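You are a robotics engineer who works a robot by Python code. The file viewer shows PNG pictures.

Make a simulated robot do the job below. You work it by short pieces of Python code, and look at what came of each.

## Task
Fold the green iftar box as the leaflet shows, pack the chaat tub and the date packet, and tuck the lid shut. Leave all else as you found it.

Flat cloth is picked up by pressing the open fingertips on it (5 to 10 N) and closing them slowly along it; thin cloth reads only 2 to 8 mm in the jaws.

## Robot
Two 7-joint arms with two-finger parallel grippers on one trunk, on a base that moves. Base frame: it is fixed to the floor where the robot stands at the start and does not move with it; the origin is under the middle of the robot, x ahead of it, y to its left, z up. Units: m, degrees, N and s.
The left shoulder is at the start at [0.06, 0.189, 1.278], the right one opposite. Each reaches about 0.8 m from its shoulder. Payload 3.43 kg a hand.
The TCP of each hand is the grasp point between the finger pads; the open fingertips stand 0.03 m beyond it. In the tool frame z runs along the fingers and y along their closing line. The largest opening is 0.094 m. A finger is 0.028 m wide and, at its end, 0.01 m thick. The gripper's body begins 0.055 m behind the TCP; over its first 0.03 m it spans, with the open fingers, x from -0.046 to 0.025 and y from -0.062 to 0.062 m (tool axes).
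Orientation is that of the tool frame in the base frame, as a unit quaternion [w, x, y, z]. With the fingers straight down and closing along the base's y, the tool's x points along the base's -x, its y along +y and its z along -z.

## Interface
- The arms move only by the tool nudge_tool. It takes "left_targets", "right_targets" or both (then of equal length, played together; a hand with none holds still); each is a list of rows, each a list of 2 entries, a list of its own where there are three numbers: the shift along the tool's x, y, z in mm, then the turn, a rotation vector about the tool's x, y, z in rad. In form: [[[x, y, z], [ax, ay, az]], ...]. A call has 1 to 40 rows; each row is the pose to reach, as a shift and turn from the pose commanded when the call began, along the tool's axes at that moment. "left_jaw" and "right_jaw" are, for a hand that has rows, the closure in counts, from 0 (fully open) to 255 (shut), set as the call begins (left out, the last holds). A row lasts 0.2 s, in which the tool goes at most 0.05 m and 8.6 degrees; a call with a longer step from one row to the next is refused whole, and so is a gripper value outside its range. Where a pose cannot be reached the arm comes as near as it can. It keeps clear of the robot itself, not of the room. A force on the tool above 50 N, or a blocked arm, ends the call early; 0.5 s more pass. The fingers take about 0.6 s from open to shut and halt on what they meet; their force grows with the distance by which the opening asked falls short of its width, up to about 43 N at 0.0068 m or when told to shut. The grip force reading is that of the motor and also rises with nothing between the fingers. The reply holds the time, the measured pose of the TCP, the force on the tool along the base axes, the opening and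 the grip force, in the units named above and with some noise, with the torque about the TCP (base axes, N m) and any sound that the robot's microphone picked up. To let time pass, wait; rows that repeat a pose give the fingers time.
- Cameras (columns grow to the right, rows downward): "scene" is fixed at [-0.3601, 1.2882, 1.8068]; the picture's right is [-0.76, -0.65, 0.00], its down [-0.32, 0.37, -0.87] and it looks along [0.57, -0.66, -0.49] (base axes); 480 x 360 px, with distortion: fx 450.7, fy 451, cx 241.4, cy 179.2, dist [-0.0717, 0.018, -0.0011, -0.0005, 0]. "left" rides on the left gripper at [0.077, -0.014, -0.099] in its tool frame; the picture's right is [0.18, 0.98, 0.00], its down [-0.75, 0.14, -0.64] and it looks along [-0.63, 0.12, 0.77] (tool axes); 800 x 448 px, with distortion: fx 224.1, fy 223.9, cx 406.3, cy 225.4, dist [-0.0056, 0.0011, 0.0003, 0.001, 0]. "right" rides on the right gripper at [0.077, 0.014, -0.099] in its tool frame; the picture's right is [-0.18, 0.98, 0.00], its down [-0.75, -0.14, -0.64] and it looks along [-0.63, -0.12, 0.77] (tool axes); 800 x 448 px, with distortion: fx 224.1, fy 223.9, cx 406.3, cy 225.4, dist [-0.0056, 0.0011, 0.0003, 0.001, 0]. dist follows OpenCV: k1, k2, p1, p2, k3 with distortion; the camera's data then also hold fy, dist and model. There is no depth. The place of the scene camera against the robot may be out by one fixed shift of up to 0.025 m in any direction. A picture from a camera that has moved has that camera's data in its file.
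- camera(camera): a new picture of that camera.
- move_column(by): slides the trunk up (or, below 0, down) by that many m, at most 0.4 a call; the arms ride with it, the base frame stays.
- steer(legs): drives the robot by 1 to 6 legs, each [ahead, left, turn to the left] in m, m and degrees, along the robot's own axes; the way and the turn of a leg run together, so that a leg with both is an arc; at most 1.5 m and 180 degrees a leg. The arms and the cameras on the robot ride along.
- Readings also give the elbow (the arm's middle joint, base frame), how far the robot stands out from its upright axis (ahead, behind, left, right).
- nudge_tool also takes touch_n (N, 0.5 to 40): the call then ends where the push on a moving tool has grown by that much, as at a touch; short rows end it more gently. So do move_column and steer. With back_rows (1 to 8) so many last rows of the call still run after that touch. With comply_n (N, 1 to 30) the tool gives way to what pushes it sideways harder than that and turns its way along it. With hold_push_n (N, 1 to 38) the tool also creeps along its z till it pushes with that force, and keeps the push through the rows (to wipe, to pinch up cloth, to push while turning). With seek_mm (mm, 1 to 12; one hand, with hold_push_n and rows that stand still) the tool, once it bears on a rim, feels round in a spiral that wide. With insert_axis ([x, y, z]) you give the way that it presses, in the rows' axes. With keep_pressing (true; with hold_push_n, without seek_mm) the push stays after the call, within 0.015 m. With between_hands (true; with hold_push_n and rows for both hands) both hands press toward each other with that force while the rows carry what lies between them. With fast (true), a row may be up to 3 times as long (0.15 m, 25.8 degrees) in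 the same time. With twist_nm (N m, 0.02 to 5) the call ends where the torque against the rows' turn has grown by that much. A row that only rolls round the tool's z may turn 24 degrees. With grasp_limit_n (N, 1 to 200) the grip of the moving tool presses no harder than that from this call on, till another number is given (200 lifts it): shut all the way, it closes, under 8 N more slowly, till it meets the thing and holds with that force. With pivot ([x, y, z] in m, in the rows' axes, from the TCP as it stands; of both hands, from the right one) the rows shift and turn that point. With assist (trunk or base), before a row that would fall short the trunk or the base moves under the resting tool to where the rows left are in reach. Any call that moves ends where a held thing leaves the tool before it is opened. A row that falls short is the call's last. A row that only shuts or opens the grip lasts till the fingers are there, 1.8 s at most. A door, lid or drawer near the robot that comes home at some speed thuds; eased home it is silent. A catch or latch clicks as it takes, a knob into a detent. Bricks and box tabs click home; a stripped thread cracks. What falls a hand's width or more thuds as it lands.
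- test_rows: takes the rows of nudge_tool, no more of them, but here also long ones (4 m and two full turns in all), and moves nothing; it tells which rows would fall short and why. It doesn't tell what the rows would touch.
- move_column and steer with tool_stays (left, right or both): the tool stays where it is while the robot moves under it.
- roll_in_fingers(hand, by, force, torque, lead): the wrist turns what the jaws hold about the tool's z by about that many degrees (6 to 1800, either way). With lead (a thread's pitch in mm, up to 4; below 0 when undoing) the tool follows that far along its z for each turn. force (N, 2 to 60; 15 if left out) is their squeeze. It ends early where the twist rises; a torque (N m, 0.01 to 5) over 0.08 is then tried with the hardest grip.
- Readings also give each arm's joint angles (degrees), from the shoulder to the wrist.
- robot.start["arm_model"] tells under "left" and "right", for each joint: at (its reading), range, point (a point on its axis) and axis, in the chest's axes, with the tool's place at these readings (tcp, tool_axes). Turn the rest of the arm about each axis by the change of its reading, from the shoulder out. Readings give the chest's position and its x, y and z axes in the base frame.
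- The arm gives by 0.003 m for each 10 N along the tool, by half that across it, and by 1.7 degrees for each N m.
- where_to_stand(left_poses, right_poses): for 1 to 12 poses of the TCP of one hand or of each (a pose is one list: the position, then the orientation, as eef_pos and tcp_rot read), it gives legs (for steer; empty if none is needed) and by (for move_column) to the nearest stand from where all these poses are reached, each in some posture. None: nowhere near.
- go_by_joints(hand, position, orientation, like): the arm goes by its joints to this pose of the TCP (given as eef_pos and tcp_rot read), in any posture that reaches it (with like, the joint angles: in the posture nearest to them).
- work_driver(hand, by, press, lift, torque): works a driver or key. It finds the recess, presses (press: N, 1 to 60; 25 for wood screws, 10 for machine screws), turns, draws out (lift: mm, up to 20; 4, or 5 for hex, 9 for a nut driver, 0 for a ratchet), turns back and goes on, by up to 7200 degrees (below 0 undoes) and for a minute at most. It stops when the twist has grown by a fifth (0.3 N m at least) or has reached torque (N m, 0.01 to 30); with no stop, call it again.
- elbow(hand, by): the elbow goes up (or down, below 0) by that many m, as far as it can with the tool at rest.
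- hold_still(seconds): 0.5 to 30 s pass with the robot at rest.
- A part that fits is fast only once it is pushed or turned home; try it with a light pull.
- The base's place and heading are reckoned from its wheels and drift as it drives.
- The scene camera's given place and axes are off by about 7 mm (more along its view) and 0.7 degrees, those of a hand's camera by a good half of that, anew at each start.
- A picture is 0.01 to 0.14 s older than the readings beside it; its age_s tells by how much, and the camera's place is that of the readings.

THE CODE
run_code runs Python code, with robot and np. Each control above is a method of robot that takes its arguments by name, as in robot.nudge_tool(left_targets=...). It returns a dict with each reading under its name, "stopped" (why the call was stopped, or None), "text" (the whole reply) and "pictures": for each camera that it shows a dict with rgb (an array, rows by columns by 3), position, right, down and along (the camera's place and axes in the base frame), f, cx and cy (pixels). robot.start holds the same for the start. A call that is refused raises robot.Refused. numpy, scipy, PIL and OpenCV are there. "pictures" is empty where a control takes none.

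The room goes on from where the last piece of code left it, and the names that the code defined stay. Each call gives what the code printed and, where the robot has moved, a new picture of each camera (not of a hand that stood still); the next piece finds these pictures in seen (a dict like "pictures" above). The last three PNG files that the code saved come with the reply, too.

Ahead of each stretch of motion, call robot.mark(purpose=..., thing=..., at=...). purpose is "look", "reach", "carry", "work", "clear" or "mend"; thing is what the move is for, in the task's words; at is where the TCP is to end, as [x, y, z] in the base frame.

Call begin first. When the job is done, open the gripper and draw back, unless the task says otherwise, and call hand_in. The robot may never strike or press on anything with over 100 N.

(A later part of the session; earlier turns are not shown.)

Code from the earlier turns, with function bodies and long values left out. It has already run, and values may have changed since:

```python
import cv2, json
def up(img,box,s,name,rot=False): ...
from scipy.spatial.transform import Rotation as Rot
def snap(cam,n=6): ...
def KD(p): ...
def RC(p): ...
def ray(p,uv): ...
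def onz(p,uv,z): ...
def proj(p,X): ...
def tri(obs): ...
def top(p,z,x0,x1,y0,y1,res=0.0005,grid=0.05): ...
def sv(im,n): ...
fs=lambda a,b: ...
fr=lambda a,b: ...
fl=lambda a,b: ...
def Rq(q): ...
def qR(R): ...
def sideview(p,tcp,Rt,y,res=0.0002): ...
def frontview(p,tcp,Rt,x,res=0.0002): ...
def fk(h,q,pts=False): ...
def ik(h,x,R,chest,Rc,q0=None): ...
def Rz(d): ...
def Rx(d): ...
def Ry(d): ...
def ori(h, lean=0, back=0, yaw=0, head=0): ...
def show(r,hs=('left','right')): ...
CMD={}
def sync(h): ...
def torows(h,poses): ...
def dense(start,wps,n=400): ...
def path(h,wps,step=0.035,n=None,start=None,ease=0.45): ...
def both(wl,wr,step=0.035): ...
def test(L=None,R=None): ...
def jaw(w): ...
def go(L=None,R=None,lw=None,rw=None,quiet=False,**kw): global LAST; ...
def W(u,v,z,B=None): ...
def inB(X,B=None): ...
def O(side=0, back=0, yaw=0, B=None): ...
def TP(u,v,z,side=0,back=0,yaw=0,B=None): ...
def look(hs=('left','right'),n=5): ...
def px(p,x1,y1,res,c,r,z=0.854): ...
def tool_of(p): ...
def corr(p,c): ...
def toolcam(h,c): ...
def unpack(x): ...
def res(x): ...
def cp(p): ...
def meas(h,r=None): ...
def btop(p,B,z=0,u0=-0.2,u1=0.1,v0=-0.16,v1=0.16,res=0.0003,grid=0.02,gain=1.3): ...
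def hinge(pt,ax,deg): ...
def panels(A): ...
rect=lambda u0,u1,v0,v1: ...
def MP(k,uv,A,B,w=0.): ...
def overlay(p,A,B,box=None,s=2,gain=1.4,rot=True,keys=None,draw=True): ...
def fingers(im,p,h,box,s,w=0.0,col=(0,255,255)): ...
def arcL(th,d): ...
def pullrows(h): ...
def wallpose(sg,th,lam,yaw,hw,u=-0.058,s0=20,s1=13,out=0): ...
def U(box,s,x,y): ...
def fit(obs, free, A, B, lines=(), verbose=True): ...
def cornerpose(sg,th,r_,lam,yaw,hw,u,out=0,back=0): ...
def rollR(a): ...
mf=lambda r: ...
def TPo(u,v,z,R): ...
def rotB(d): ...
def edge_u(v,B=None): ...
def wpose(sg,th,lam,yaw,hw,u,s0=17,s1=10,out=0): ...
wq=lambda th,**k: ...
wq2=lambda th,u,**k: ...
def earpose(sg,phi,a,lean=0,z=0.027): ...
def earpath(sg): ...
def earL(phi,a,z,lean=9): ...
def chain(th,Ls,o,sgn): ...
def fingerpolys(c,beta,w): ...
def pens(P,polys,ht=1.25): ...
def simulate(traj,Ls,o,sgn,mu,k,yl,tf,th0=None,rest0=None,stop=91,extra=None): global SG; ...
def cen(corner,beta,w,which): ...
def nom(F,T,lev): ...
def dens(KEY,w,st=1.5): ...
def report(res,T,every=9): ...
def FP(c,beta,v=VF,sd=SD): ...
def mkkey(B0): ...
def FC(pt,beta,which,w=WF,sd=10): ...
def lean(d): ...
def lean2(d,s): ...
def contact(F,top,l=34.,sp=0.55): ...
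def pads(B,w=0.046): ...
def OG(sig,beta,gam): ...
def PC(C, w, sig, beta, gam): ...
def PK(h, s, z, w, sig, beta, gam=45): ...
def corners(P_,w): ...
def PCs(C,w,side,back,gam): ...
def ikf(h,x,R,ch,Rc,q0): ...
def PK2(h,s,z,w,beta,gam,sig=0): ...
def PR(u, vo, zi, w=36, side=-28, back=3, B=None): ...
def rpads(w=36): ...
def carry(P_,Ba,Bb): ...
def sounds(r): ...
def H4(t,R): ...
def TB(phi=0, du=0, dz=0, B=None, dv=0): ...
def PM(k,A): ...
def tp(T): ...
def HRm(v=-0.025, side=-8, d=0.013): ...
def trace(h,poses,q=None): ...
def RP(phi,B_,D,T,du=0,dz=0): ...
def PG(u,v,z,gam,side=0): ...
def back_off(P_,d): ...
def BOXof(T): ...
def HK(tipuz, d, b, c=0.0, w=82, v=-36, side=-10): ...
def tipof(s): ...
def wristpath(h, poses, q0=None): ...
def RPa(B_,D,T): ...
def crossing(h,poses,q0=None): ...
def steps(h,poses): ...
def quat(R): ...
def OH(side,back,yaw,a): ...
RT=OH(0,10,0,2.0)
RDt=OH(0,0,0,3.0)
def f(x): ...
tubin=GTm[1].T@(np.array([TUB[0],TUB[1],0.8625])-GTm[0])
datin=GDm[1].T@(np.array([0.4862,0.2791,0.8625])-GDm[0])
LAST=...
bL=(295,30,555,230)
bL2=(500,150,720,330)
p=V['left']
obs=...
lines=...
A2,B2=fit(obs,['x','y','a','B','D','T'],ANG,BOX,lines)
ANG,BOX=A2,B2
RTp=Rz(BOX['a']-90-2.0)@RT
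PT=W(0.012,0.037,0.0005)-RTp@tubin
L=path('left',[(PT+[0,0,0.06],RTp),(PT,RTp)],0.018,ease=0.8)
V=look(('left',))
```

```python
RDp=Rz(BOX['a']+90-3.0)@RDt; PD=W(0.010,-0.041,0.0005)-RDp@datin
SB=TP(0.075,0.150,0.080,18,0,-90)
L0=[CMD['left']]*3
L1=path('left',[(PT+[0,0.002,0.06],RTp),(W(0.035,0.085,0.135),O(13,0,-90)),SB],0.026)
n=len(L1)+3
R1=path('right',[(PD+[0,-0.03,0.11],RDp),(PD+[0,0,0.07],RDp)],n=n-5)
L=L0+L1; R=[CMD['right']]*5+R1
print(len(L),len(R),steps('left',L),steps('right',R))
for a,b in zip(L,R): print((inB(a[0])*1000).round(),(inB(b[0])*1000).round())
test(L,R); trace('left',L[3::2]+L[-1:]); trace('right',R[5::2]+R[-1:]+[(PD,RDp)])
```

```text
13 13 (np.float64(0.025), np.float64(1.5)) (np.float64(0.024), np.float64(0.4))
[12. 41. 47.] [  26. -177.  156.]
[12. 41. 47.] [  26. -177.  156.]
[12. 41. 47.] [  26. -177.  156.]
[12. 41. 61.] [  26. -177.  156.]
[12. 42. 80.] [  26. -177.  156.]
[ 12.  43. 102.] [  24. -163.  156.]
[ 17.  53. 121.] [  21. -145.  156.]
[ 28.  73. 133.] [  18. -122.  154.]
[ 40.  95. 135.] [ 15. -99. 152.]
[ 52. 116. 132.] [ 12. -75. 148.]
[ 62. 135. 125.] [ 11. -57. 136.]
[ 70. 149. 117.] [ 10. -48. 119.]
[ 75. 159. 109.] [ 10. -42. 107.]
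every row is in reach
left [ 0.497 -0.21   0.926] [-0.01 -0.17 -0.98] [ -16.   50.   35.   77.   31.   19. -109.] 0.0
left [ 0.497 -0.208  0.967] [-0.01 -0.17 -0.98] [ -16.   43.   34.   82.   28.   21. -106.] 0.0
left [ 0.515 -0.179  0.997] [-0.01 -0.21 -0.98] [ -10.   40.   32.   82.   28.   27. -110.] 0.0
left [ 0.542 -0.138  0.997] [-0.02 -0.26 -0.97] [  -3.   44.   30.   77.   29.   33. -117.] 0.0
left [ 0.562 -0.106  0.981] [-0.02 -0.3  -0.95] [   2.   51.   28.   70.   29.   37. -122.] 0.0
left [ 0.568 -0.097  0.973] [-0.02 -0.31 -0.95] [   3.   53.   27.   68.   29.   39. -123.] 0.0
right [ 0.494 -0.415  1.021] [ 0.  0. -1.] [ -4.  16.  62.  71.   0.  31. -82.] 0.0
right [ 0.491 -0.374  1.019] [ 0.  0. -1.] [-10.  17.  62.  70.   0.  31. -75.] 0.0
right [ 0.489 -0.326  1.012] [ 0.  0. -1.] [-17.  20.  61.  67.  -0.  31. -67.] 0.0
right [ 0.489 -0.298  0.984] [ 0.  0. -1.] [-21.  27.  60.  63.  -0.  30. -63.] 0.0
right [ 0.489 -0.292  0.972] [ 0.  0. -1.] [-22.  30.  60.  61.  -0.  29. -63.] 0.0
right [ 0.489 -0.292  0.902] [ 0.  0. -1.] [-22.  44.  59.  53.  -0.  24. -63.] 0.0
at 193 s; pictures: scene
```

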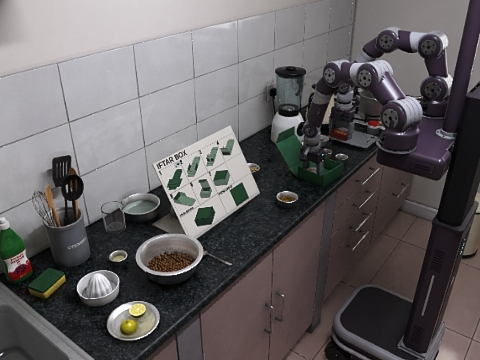

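```python
robot.mark(purpose='carry',thing='date packet',at=PD.round(3).tolist())
r=go(L,R,lw=0.074)
V=look()
sv(overlay(V['right'],ANG,BOX,(130,60,560,300),3.2,2.0),'/tmp/a.png')
```

```text
t 197.3 stopped: None
left [0.5663, -0.0966, 0.9731] F [-0.3, -0.2, -0.2] T [0.0, 0.02, 0.02] w 0.0744 g 0.1 q [3.2, 52.2, 28.7, 67.0, 29.0, 38.3, -122.7]
right [0.4907, -0.2937, 0.9691] F [0.5, 0.3, -0.5] T [0.01, -0.02, 0.03] w 0.0847 g 12.4 q [-21.6, 29.9, 59.5, 62.2, -0.2, 28.0, -63.0]
  err mm [-0.  -0.8  1.6] deg [ 0.3  0.  -0.1]
  err mm [-1.  -2.5 -0.5] deg [ 0.1 -0.3  0.1]
  >> left joints allow a turn about the tool's z of: [50.0, -290.0]
  >> right joints allow a turn about the tool's z of: [230.0, -110.0]
at 197 s; pictures: scene, right, left, a.png
```

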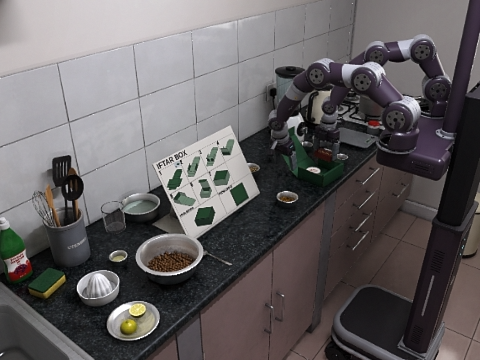

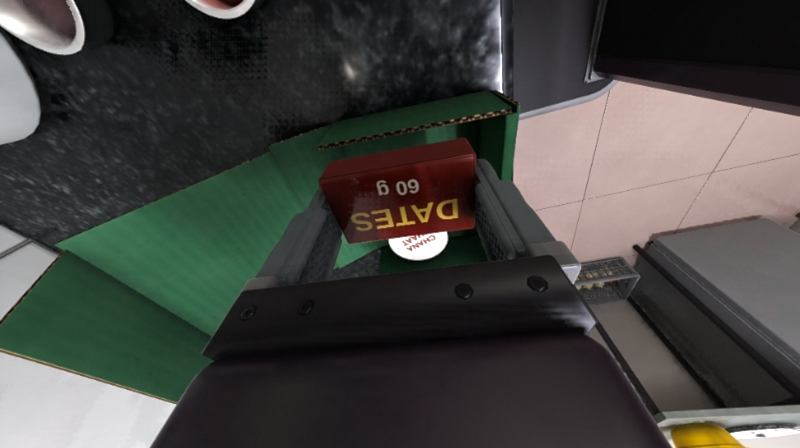

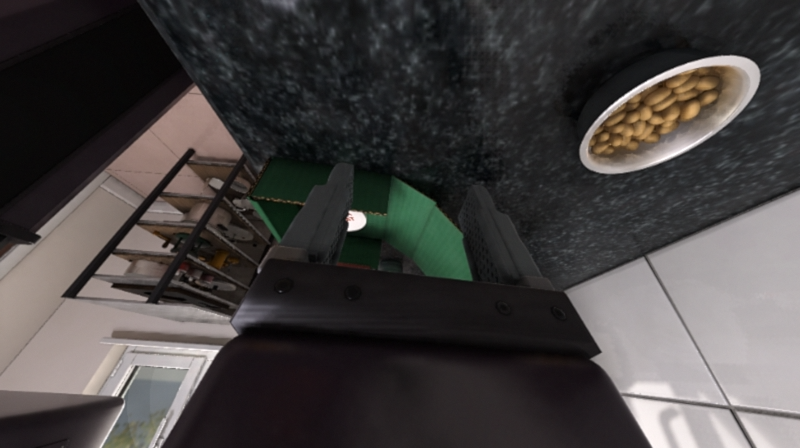

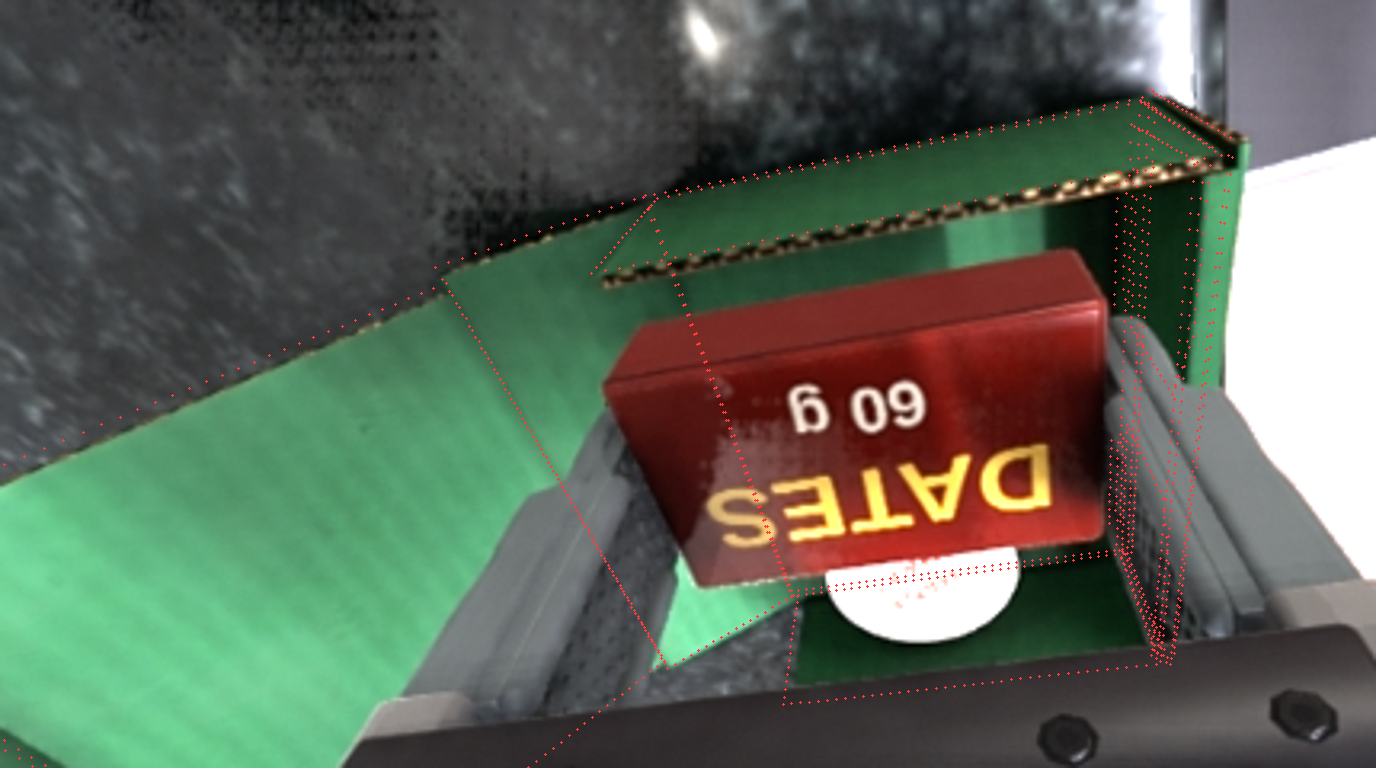

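```python
PD=W(0.0135,-0.0385,0.0002)-RDp@datin
R=path('right',[(PD+[0,0,0.04],RDp),(PD,RDp)],0.016,ease=0.8)
robot.mark(purpose='carry',thing='date packet',at=PD.round(3).tolist())
r=go(None,R+[R[-1]]*2)
V=look()
sv(overlay(V['right'],ANG,BOX,(130,60,600,330),3,2.0),'/tmp/a.png')
```

```text
t 199.1 stopped: None
right [0.493, -0.2924, 0.8985] F [0.5, 0.4, 0.4] T [-0.02, 0.02, 0.0] w 0.0847 g 13.1 q [-21.5, 44.6, 57.6, 53.5, -0.4, 24.0, -62.9]
  err mm [-0.5 -2.9 -0.9] deg [-0.  -0.2  0.2]
  >> right joints allow a turn about the tool's z of: [230.0, -110.0]
at 199 s; pictures: scene, right, a.png
```

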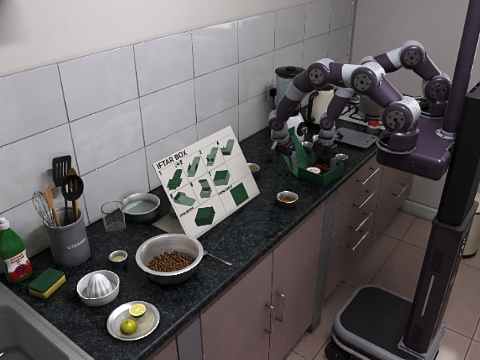

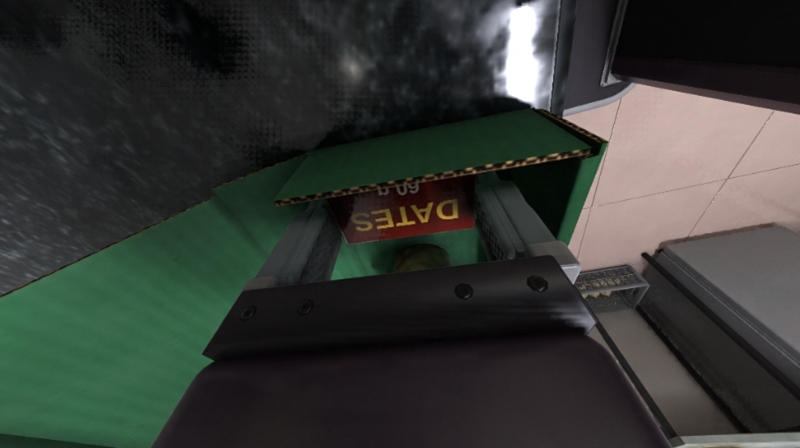

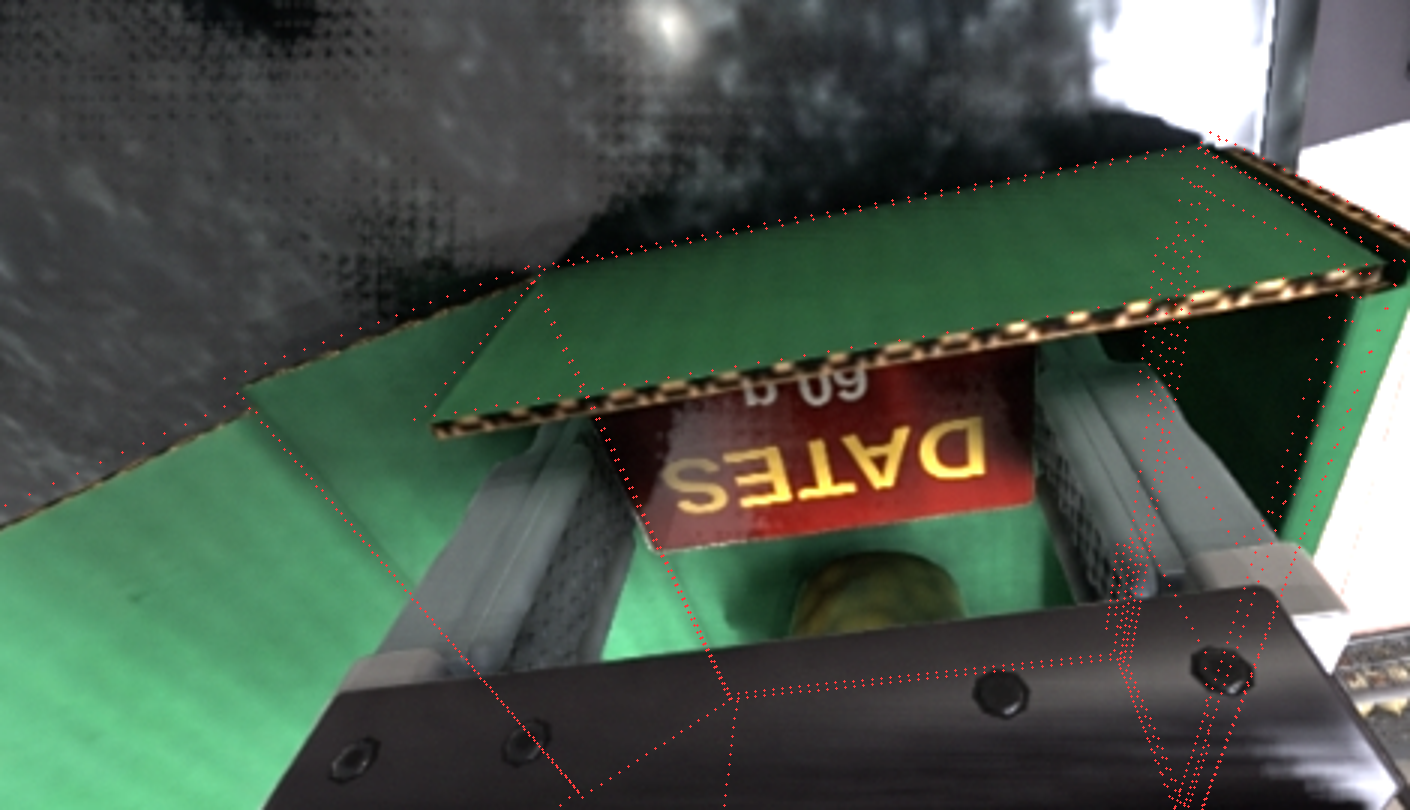

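```python
BOX['c']=BOX['c']+[-0.001,0.001]
def e2(a): return np.array([np.cos(np.radians(a)),np.sin(np.radians(a))])
def chain(B,D,T):
    HB=np.array([67.5,0.]); HD=HB+55*e2(B); C=HD+123.5*e2(B+D); Tp=C+47*e2(B+D+T); return HD,C,Tp
def onlid(B,D,a,off=0.):
    HD,C,_=chain(B,D,0); return C-a*e2(B+D)+(2.5+off)*e2(B+D-90)
def ontuck(B,D,T,b,off=0.):
    HD,C,_=chain(B,D,T); return C+b*e2(B+D+T)+(2.5+off)*e2(B+D+T-90)
def RF(P,b,w,v=-3,side=0):
    # right hand, inner edge of the rear fingertip at P=(u,z) mm
    R=O(side,b,90); return W(P[0]/1000,v/1000,P[1]/1000)+R[:,1]*w/2000-R[:,2]*0.03,R
print(O(0,12,90)[:,1])
def hook(B,D,b,d,c=0.):
    if B+D<=90+b: return chain(B,D,0)[1]+(2.5+c)*e2(b)-d*e2(90+b)
    return onlid(B,D,d,c)
b=12
P0=hook(34,13,b,22,12); Ptop=P0+92*e2(90+b); print(P0,Ptop,chain(34,13,55))
R0=[CMD['right']]*3
R1=path('right',[(PD+[0,0,0.07],RDp),RF((100,150),6,92,-25),RF((150,190),10,92,-12),RF(Ptop,b,74)],0.034)
print(len(R1),steps('right',R0+R1))
for p_,R_ in R1: print((inB(p_+R_[:,2]*0.03-R_[:,1]*0.046)*1000).round())
states=[(34,13,22),(47,21,22),(60,29,23),(68,34,24),(75,39,25),(82,46,26),(85,55,27),(85,63,28)]
W2=[RF(P0+40*e2(90+b),b,74),RF(P0+[-2,2],b,74)]+[RF(hook(B_,D_,b,d_),b,74) for B_,D_,d_ in states[1:]]
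for B_,D_,d_ in states: print(hook(B_,D_,b,d_).round())
ch=np.array(LAST['chest position']); Rc=np.array(LAST['chest axes']).T
test(None,R0+R1+W2); trace('right',R1[::2]+W2)
LB=TP(0.095,0.012,0.035,33,0,-90); trace('left',[TP(0.095,0.08,0.05,26,0,-90),LB])
```

```text
[-0.97583168  0.06727004 -0.20791169]
[216.08106137 102.57326414] [196.95318581 192.56284341] (array([113.09706649,  30.75560969]), array([197.32386396, 121.07779184]), array([187.55201449, 167.05072908]))
10 (np.float64(0.033), np.float64(2.4))
[ 61. -40.  25.]
[ 61. -40.  49.]
[ 61. -40.  77.]
[ 71. -36. 109.]
[ 90. -29. 137.]
[111. -21. 163.]
[136. -15. 185.]
[163.  -9. 192.]
[187.  -6. 194.]
[206.  -3. 194.]
[204. 100.]
[158. 134.]
[104. 149.]
[ 70. 149.]
[ 44. 144.]
[ 17. 133.]
[ -0. 119.]
[ -7. 108.]
every row is in reach
right [ 0.493 -0.29   0.919] [ 0.  0. -1.] [-22.  41.  58.  56.  -0.  26. -62.] 0.0
right [ 0.493 -0.29   0.972] [ 0. -0. -1.] [-22.  31.  58.  62.  -0.  29. -62.] 0.0
right [ 0.52  -0.281  1.028] [ 0.08 -0.01 -1.  ] [-23.  25.  56.  63.  -4.  33. -58.] 0.0
right [ 0.565 -0.27   1.072] [ 0.16 -0.01 -0.99] [-22.  26.  50.  58.  -7.  38. -57.] 0.0
right [ 0.617 -0.264  1.079] [ 0.2  -0.01 -0.98] [-21.  36.  42.  49.  -8.  43. -58.] 0.0
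right [ 0.646 -0.264  1.028] [ 0.21 -0.01 -0.98] [-20.  50.  37.  40.  -8.  42. -59.] 0.0
right [ 0.652 -0.264  0.991] [ 0.21 -0.01 -0.98] [-20.  58.  35.  36.  -8.  41. -59.] 0.0
right [ 0.596 -0.26   1.02 ] [ 0.21 -0.01 -0.98] [-23.  39.  46.  51. -10.  34. -54.] 0.0
right [ 0.542 -0.257  1.036] [ 0.21 -0.01 -0.98] [-26.  26.  54.  62. -13.  29. -47.] 0.0
right [ 0.508 -0.254  1.035] [ 0.21 -0.01 -0.98] [-29.  20.  59.  67. -16.  25. -42.] 0.0
right [ 0.482 -0.252  1.031] [ 0.21 -0.01 -0.98] [-31.  16.  62.  70. -19.  23. -37.] 0.0
right [ 0.455 -0.251  1.019] [ 0.21 -0.01 -0.98] [-33.  12.  67.  72. -22.  20. -31.] 0.0
right [ 0.438 -0.249  1.005] [ 0.21 -0.01 -0.98] [-35.  11.  71.  72. -26.  18. -25.] 0.0
right [ 0.431 -0.249  0.994] [ 0.21 -0.01 -0.98] [-36.  11.  74.  70. -28.  17. -22.] 0.0
left [ 0.582 -0.163  0.942] [-0.03 -0.44 -0.9 ] [  -1.   62.   27.   58.   40.   43. -126.] 0.0
left [ 0.578 -0.228  0.925] [-0.04 -0.54 -0.84] [  -7.   67.   28.   53.   51.   44. -130.] 0.0
at 199 s; pictures: scene
```

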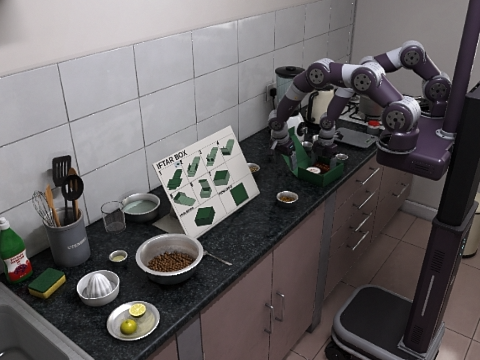

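```python
robot.mark(purpose='reach',thing='lid of the iftar box',at=R1[-1][0].round(3).tolist())
r=go(None,R0+R1,rw=0.092)
V=look()
sv(overlay(V['right'],ANG,BOX,(260,60,720,300),3,2.0),'/tmp/a.png')
```

```text
t 202.6 stopped: None
right [0.6351, -0.2644, 1.0743] F [-0.6, 0.2, -0.8] T [0.03, -0.04, 0.0] w 0.0923 g 0.1 q [-20.3, 40.8, 38.8, 46.0, -7.4, 43.7, -59.4]
  err mm [ 0.6 -1.4 -1.8] deg [ 0.1  0.1 -0. ]
  >> right joints allow a turn about the tool's z of: [230.0, -110.0]
at 203 s; pictures: scene, right, a.png
```

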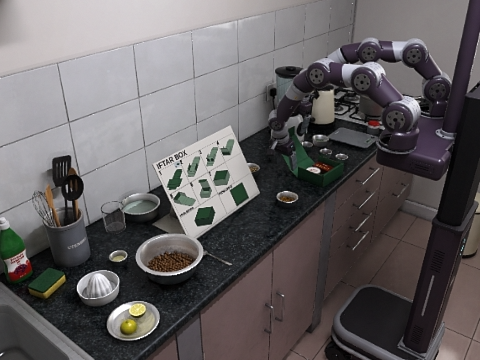

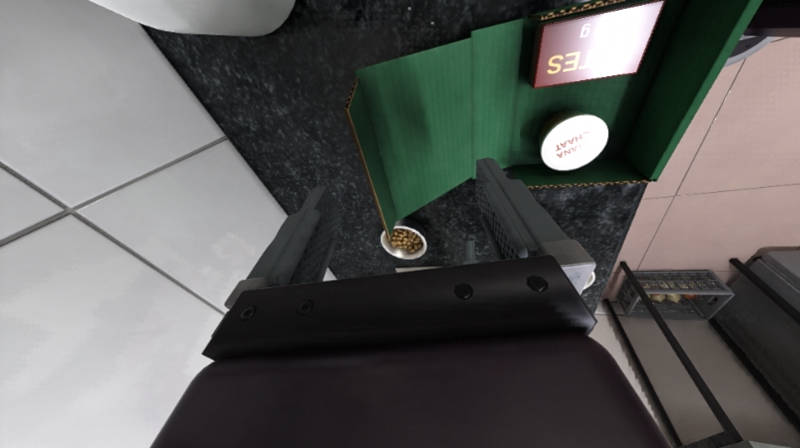

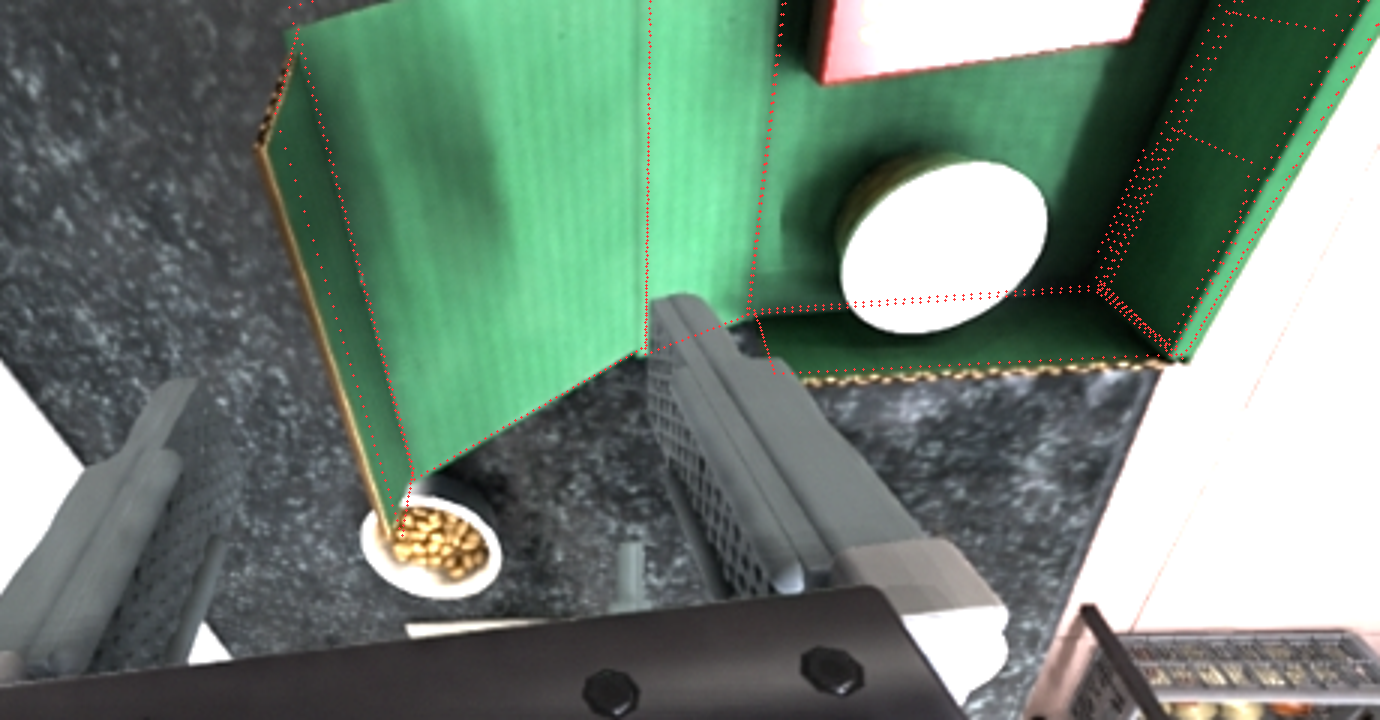

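```python
W2=[RF(P0+40*e2(90+b)+[1,0],b,74),RF(P0+[-2,3],b,74)]+[RF(hook(B_,D_,b,d_),b,74) for B_,D_,d_ in states[1:]]
R=path('right',W2,0.018,ease=0.3); print(len(R),steps('right',R))
robot.mark(purpose='work',thing='lid of the iftar box',at=R[-1][0].round(3).tolist())
r=go(None,R,rw=0.074)
V=look()
A_=dict(ANG,B=85,D=63,T=53)
sv(overlay(V['right'],A_,BOX,(130,60,620,330),2.8,2.0),'/tmp/a.png'); sv(overlay(V['left'],A_,BOX,(200,130,520,300),4,2.0),'/tmp/b.png')
```

```text
22 (np.float64(0.017), np.float64(0.0))
t 207.3 stopped: None
right [0.4315, -0.2504, 0.9892] F [1.2, -0.1, 0.4] T [-0.02, -0.07, 0.04] w 0.0748 g 0.4 q [-35.7, 10.7, 74.5, 70.5, -29.0, 16.8, -21.6]
  err mm [-0.4 -1.6 -2.7] deg [ 0.1 -0.3 -0. ]
  >> right joints allow a turn about the tool's z of: [200.0, -240.0]
at 207 s; pictures: scene, right, a.png, b.png
```

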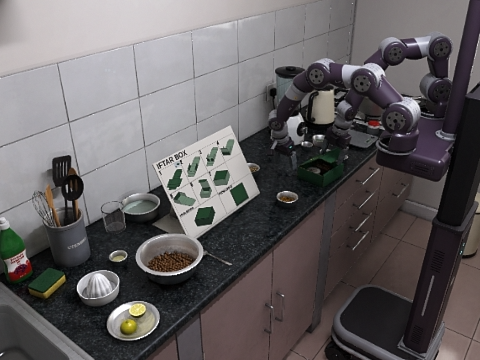

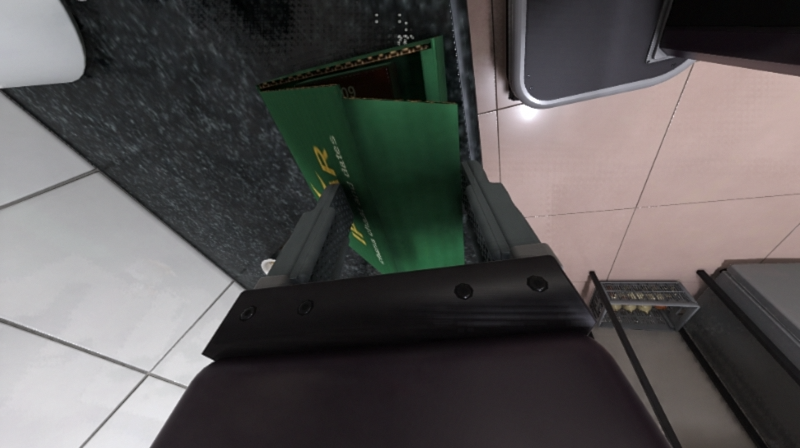

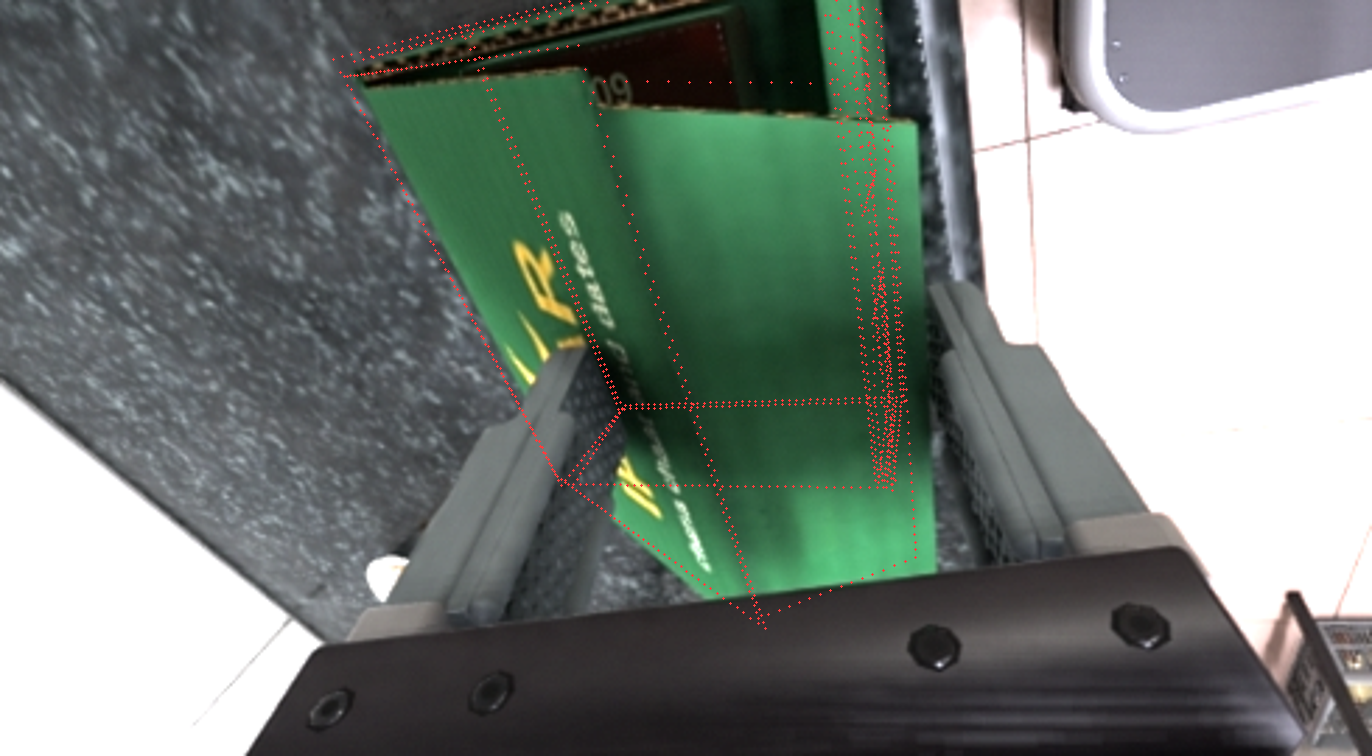

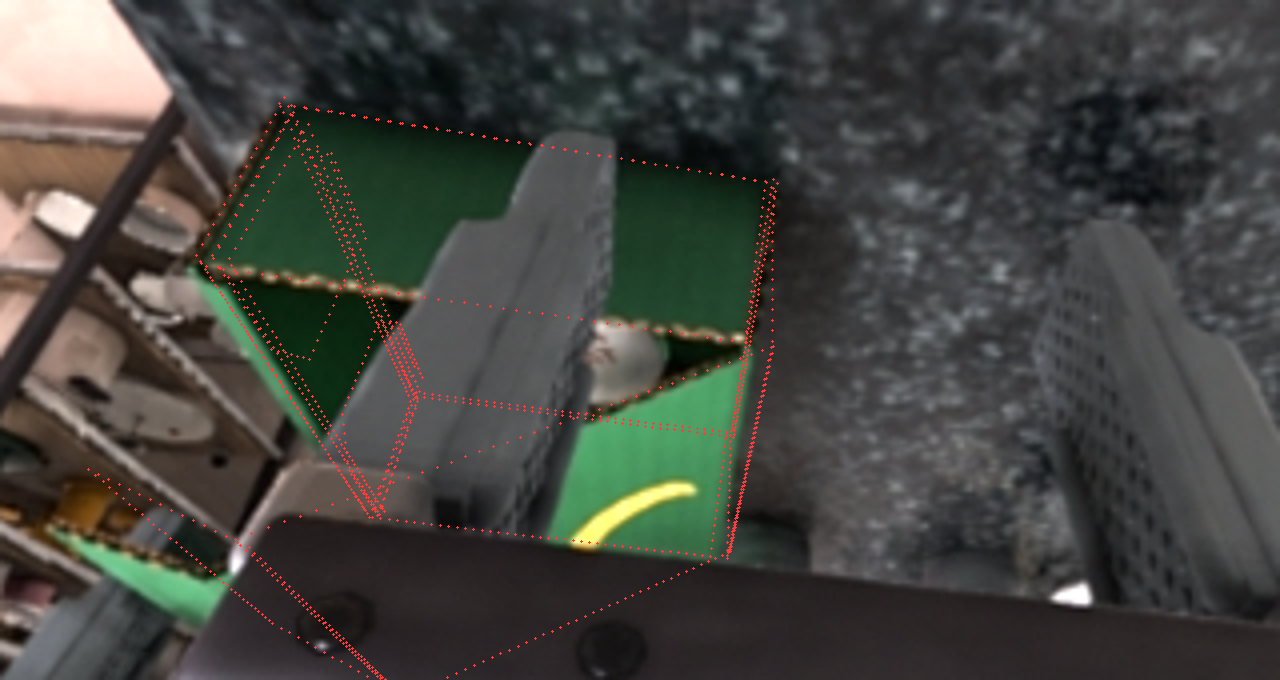

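```python
bR=(130,60,620,330); bL=(200,130,520,300); pR=V['right']; pL=V['left']
obs=[(pR,'D',(246,-72.5,-2.5),U(bR,2.8,585,68)),(pR,'T',(293,-58,-2.5),U(bR,2.8,918,124)),(pR,'D',(122.5,-72.5,-2.5),U(bR,2.8,364,90)),
     (pL,'T',(293,58,-2.5),U(bL,4,50,531)),(pL,'L',(-63,132),U(bL,4,212,270)),(pL,'L',(64.3,132),U(bL,4,745,342)),(pL,'D',(122.5,72.5,-2.5),U(bL,4,748,352))]
lines=[(pR,'T',(293,-50,-2.5),(293,50,-2.5),U(bR,2.8,935,570)),(pR,'D',(130,72.5,-2.5),(240,72.5,-2.5),U(bR,2.8,700,592)),(pL,'D',(130,72.5,-2.5),(240,72.5,-2.5),U(bL,4,595,421)),
       (pR,'F',(-120.5,-70,-2.5),(-120.5,70,-2.5),U(bR,2.8,893,100)),(pR,'R',(-60,-132),(60,-132),U(bR,2.8,560,28))]
A2,B2=fit(obs,['x','y','a','B','D','T'],dict(ANG,B=90,D=60,T=53),BOX,lines)
sv(overlay(pR,A2,B2,(230,20,560,300),3.6,2.0),'/tmp/a.png'); sv(overlay(pL,A2,B2,bL,4,2.0),'/tmp/b.png')
print(chain(A2['B'],A2['D'],A2['T']))
t,R_=meas('right'); 
for sg in (-1,1): print((inB(t+R_[:,2]*0.03+sg*R_[:,1]*0.0374,B2)*1000).round(1))
```

```text
{'x': 479.6, 'y': -247.4, 'a': -5.0, 'B': 91.4, 'D': 53.4, 'T': 48.0} res [-1.3  0.8  5.5 -0.5 -1.2 -5.3 -7.9 -2.  -2.6 -3.   0.  -0.3  1.5 -0.5
 -0.4 -2.3 -1.4 -4.1 -1.3]
(array([66.16379579, 54.98376632]), array([-34.69668939, 126.25376372]), array([-80.54587139, 115.91681496]))
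[ -5.7  -6.4 105.1]
[-78.7  -7.8  89.2]
at 207 s; pictures: a.png, b.png
```

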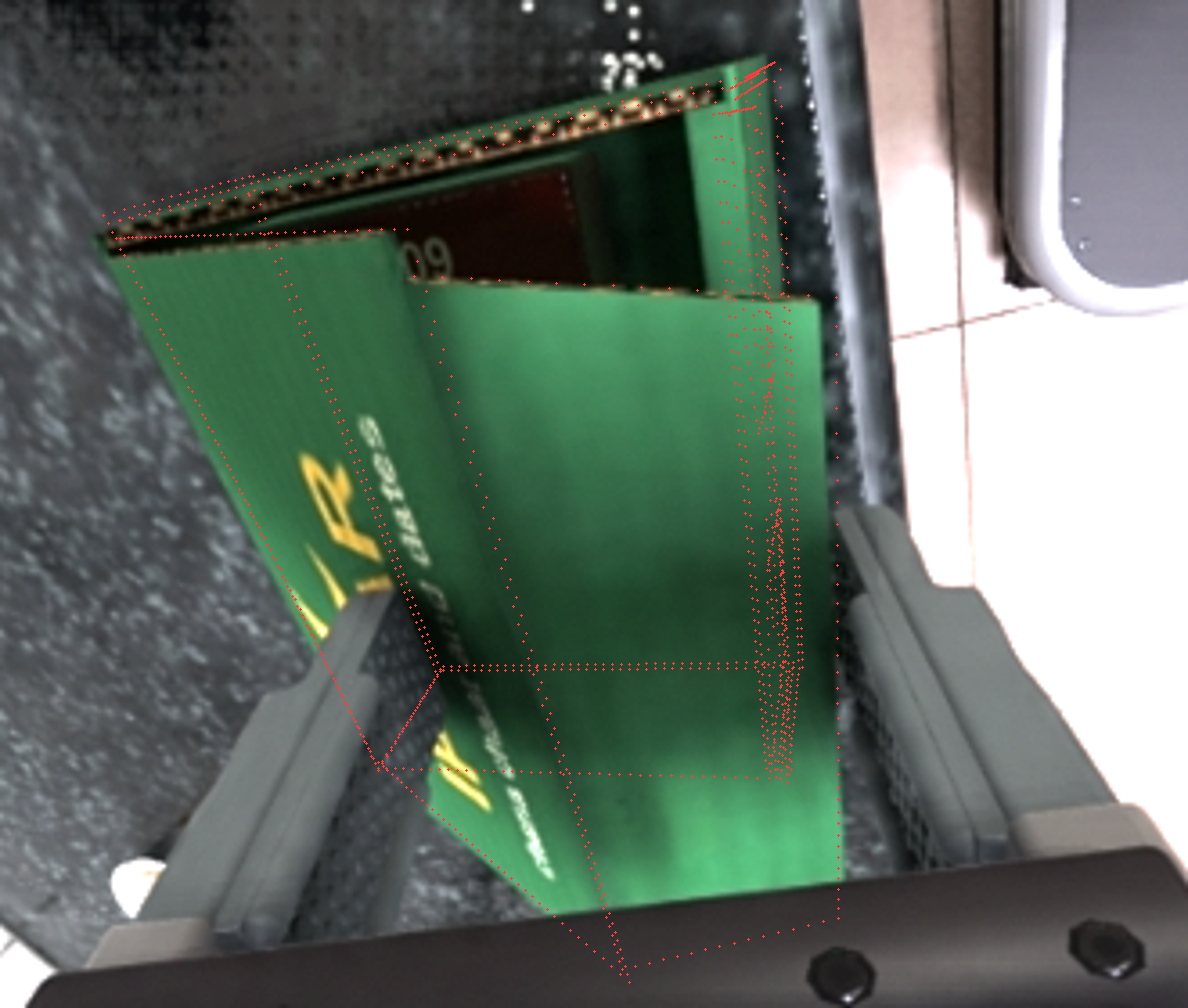

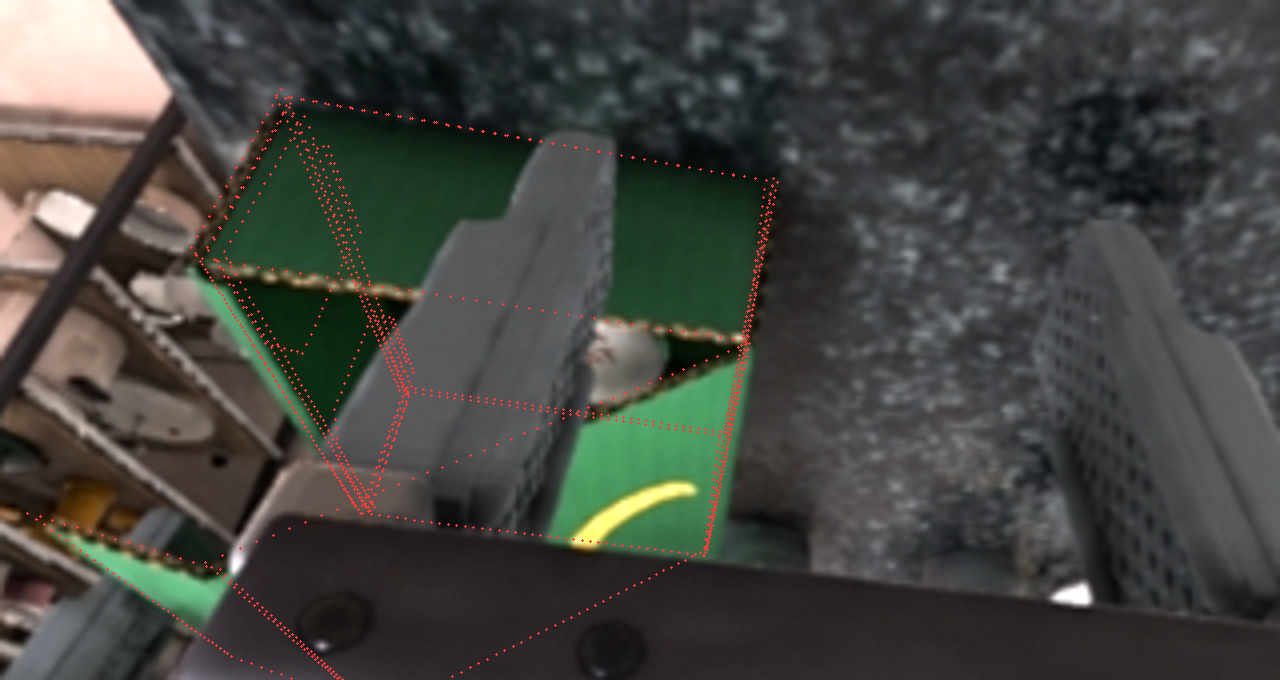

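```python
def onv(p,uv,v,B=None):
    q=cp(p); o=inB(q['position'],B); d=ray(q,uv)@Rz((B or BOX)['a']); X=o+d*((v/1000-o[1])/d[:,1])[:,None]; return (X[:,[0,2]]*1000).round(1)
def fan(p,uv,zs,B=None):
    q=cp(p); o=inB(q['position'],B); d=ray(q,uv)@Rz((B or BOX)['a']); return [((o+d*((z/1000-o[2])/d[:,2])[:,None])*1000).round(1).tolist() for z in zs]
bb=(195,235,275,295); up(np.clip(pL['rgb']*2.0,0,255).astype(np.uint8),bb,14,'/tmp/a.png')
for Bx in (BOX,B2):
    print('cam',inB(cp(pR)['position'],Bx).round(3),inB(cp(pL)['position'],Bx).round(3))
    print('tip',onv(pL,[U(bL,4,50,531)],58,Bx),'tuck edge',onv(pL,[U(bL,4,228,575)],67,Bx),'lid edge',onv(pL,[U(bL,4,748,352),U(bL,4,595,421)],72.5,Bx),'side',onv(pL,[U(bL,4,745,342),U(bL,4,212,270)],76.5,Bx))
    b3=(230,20,560,300)
    print('tipline',fan(pR,[U(b3,3.6,820,302),U(b3,3.6,845,875)],[110,115],Bx))
    print('corner',fan(pR,[U(b3,3.6,392,230),U(b3,3.6,412,280),U(b3,3.6,620,900)],[120,128],Bx))
    print('front wall top',fan(pR,[U(b3,3.6,686,120),U(b3,3.6,708,285),U(b3,3.6,735,70),U(b3,3.6,752,290)],[55],Bx))
    print('lid hinge',fan(pR,[U(b3,3.6,110,257),U(b3,3.6,315,640)],[56],Bx))
```

```text
cam [-0.086 -0.079  0.219] [0.061 0.261 0.181]
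tip [[-76.7 115.8]] tuck edge [[-34.2 123.7]] lid edge [[65.5 55.2]
 [32.2 80.4]] side [[ 64.4  55.1]
 [-60.6  56. ]]
tipline [[[-80.8, -53.6, 110.0], [-82.0, 51.7, 110.0]], [[-81.0, -54.8, 115.0], [-82.1, 45.7, 115.0]]]
corner [[[-34.2, -69.9, 120.0], [-34.7, -64.7, 120.0], [-37.1, 50.9, 120.0]], [[-38.4, -70.6, 128.0], [-38.9, -65.8, 128.0], [-41.1, 40.4, 128.0]]]
front wall top [[[-57.8, -71.0, 55.0], [-58.4, -46.5, 55.0], [-66.3, -75.9, 55.0], [-66.2, -44.6, 55.0]]]
lid hinge [[[63.5, -69.2, 56.0], [61.6, 25.6, 56.0]]]
cam [-0.083 -0.082  0.219] [0.057 0.261 0.181]
tip [[-74.3 116.8]] tuck edge [[-32.9 124.4]] lid edge [[65.5 55.6]
 [32.3 81. ]] side [[ 64.3  55.4]
 [-58.8  57.9]]
tipline [[[-78.3, -56.9, 110.0], [-81.5, 48.4, 110.0]], [[-78.6, -58.0, 115.0], [-81.6, 42.4, 115.0]]]
corner [[[-31.5, -72.2, 120.0], [-32.1, -67.0, 120.0], [-36.7, 48.5, 120.0]], [[-35.7, -73.0, 128.0], [-36.2, -68.2, 128.0], [-40.4, 37.9, 128.0]]]
front wall top [[[-55.0, -73.8, 55.0], [-56.1, -49.3, 55.0], [-63.5, -78.8, 55.0], [-63.9, -47.5, 55.0]]]
lid hinge [[[66.2, -69.7, 56.0], [62.5, 25.0, 56.0]]]
at 207 s; pictures: a.png
```

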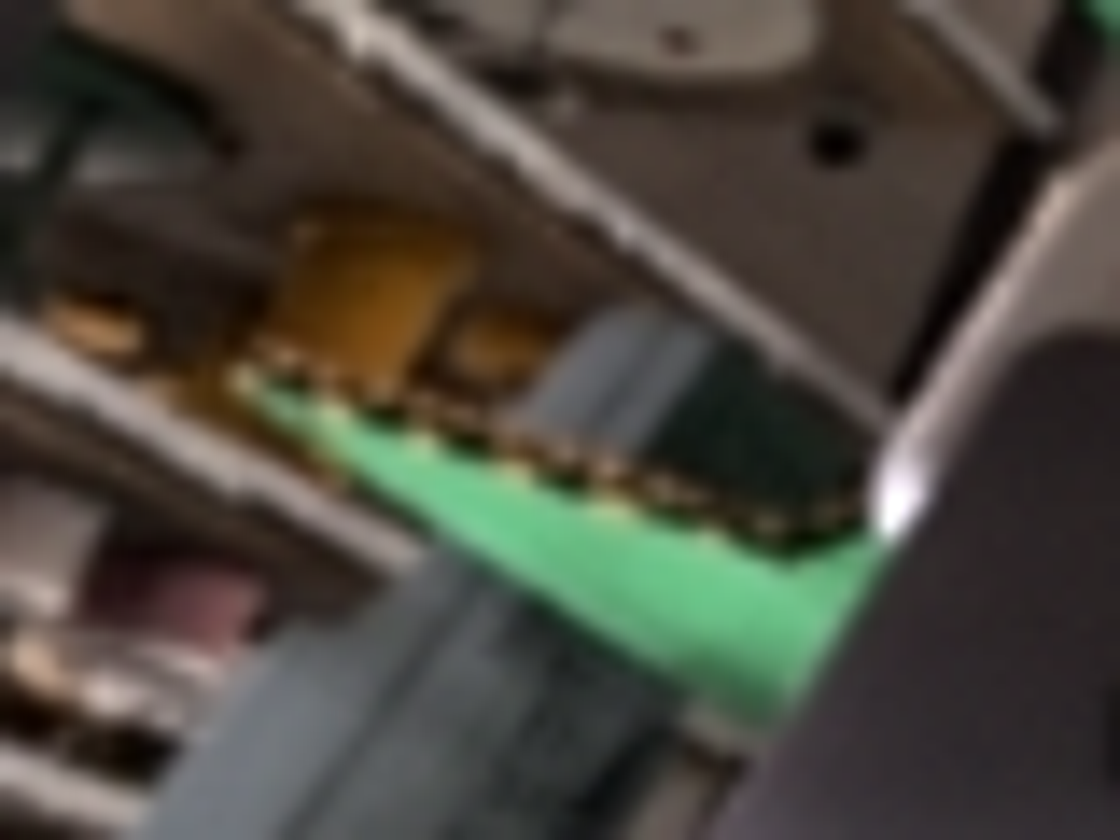

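```python
def msync(h,n=6):
    g=[meas(h) for i in range(n)]; CMD[h]=(np.mean([x[0] for x in g],0),Rot.from_matrix([x[1] for x in g]).mean().as_matrix())
def chain(B,D,T):
    HB=np.array([66.5,0.]); HD=HB+54.5*e2(B); C=HD+123*e2(B+D); Tp=C+46*e2(B+D+T); return HD,C,Tp
def onlid(B,D,a,off=0.):
    HD,C,_=chain(B,D,0); return C-a*e2(B+D)+(1.0+off)*e2(B+D-90)
def ontuck(B,D,T,b,off=0.):
    HD,C,_=chain(B,D,T); return C+b*e2(B+D+T)+(1.0+off)*e2(B+D+T-90)
def tips(h,w):
    t,R_=meas(h); return [(inB(t+R_[:,2]*0.03+sg*R_[:,1]*w/2)*1000).round(1) for sg in (-1,1)]
msync('right'); msync('left')
print(chain(91.4,54.4,47.5),onlid(91.4,54.4,35),tips('right',0.0748))
Rw=[RF(onlid(91.4,60,34),6,82,-6),RF(onlid(91.4,65.6,33),0,82,-7)]
LB=TP(0.092,0.005,0.022,38,0,-90)
Lw=[TP(0.094,0.135,0.068,22,0,-90),TP(0.099,0.07,0.04,31,0,-90),LB]
L,R=both(Lw,Rw,0.02); print(len(L),steps('left',L),steps('right',R))
for a_,b_ in zip(L,R): print((inB(a_[0]+a_[1][:,2]*0.03)*1000).round(),(inB(b_[0]+b_[1][:,2]*0.03-b_[1][:,1]*0.041)*1000).round())
ch=np.array(LAST['chest position']); Rc=np.array(LAST['chest axes']).T
test(L,R); trace('left',L[-1:]); trace('right',R[-1:])
```

```text
(array([65.16844629, 54.48373119]), array([-36.56246435, 123.61998667]), array([-81.32869249, 113.03769876])) [ -7.05256087 104.77414902] [array([ -7.1,  -4.6, 105.1]), array([-80.2,  -4.6,  89.2])]
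10 (np.float64(0.02), np.float64(2.6)) (np.float64(0.002), np.float64(1.5))
[ 85. 144.  76.] [ -5.  -5. 105.]
[ 94. 136.  69.] [ -7.  -5. 103.]
[ 95. 121.  60.] [ -9.  -5. 102.]
[ 97. 104.  52.] [-11.  -6. 100.]
[98. 84. 45.] [-12.  -6.  98.]
[99. 65. 38.] [-14.  -6.  96.]
[99. 47. 33.] [-15.  -6.  95.]
[96. 30. 28.] [-16.  -7.  93.]
[94. 16. 24.] [-17.  -7.  92.]
[92.  5. 22.] [-17.  -7.  91.]
every row is in reach
left [ 0.574 -0.232  0.91 ] [-0.04 -0.61 -0.79] [  -6.   71.   26.   51.   57.   48. -135.] 0.0
right [ 0.422 -0.252  0.985] [-0.  0. -1.] [-32.  17.  70.  67.  -0.  27. -53.] 0.0
at 207 s; pictures: scene
```

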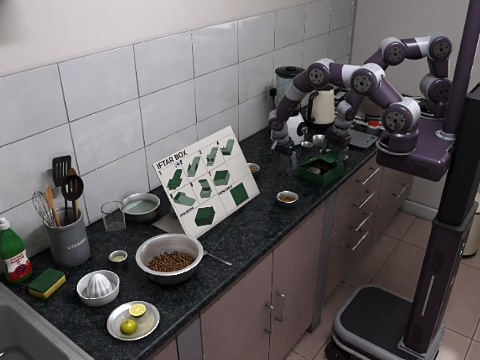

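```python
robot.mark(purpose='work',thing='lid of the iftar box',at=R[-1][0].round(3).tolist())
r=go(L,R,lw=0.001,rw=0.082,grasp_limit_n=200)
V=look(); pR=V['right']; pL=V['left']
def prof(p,st,box,s,gain=2.0,hw=53):
    im=overlay(p,ANG,BOX,box,s,gain,draw=False); q=cp(p)
    HD,C,Tp=chain(*st)
    def P3(x,v): return W(x[0]/1000,v/1000,x[1]/1000)
    segs=[]
    for sg in (1,-1):
        segs+=[(P3((66.5,0),sg*76.7),P3(HD,sg*76.7)),(P3(HD,sg*72.5),P3(C,sg*72.5)),(P3(C,sg*66),P3(Tp,sg*hw)),(P3((-63,55),sg*76.5),P3((64.3,55),sg*76.5))]
    segs+=[(P3(HD,76),P3(HD,-76)),(P3(C,72.5),P3(C,-72.5)),(P3(Tp,hw),P3(Tp,-hw))]
    wall=[(P3((-57.8,55),75),P3((-57.8,55),-75)),(P3((-66.3,55),77),P3((-66.3,55),-77))]
    for sgm,col in ((segs,(255,60,60)),(wall,(255,255,0))):
      for a,b_ in sgm:
        for x,y in (proj(q,np.linspace(a,b_,max(3,int(np.linalg.norm(a-b_)/0.003))))+0.5-np.array(box[:2]))*s-0.5:
            if 0<=x<im.shape[1] and 0<=y<im.shape[0]: cv2.circle(im,(int(round(x)),int(round(y))),1,col,-1)
    return im
bR=(230,20,560,300); bL=(120,120,450,330)
sv(prof(pR,(91.4,65.6,47.5),bR,3.6),'/tmp/a.png'); sv(prof(pL,(91.4,65.6,47.5),bL,4),'/tmp/b.png'); print(tips('right',0.082),tips('left',0))
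```

```text
t 209.8 stopped: None
left [0.5742, -0.2318, 0.9083] F [0.1, -0.9, 0.7] T [0.0, 0.01, -0.03] w 0.0 g 33.4 q [-5.6, 72.0, 24.4, 53.4, 57.6, 47.0, -136.9]
right [0.4243, -0.252, 0.9834] F [0.1, -0.4, 1.0] T [-0.03, -0.02, -0.01] w 0.0815 g 0.0 q [-31.6, 20.0, 64.1, 70.9, 0.1, 25.2, -53.2]
  err mm [ 0.2 -2.3 -1.7] deg [-0.4 -0.1  0.1]
  err mm [ 1.1 -0.9  0.5] deg [0.  0.4 0.1]
  >> left joints allow a turn about the tool's z of: [40.0, -310.0]
  >> right joints allow a turn about the tool's z of: [220.0, -120.0]
[array([-16.3,  -7.7,  90.8]), array([-98.3,  -7.9,  91.4])] [array([92.5,  2.6, 20.4]), array([92.5,  2.6, 20.4])]
at 210 s; pictures: scene, right, left, a.png, b.png
```

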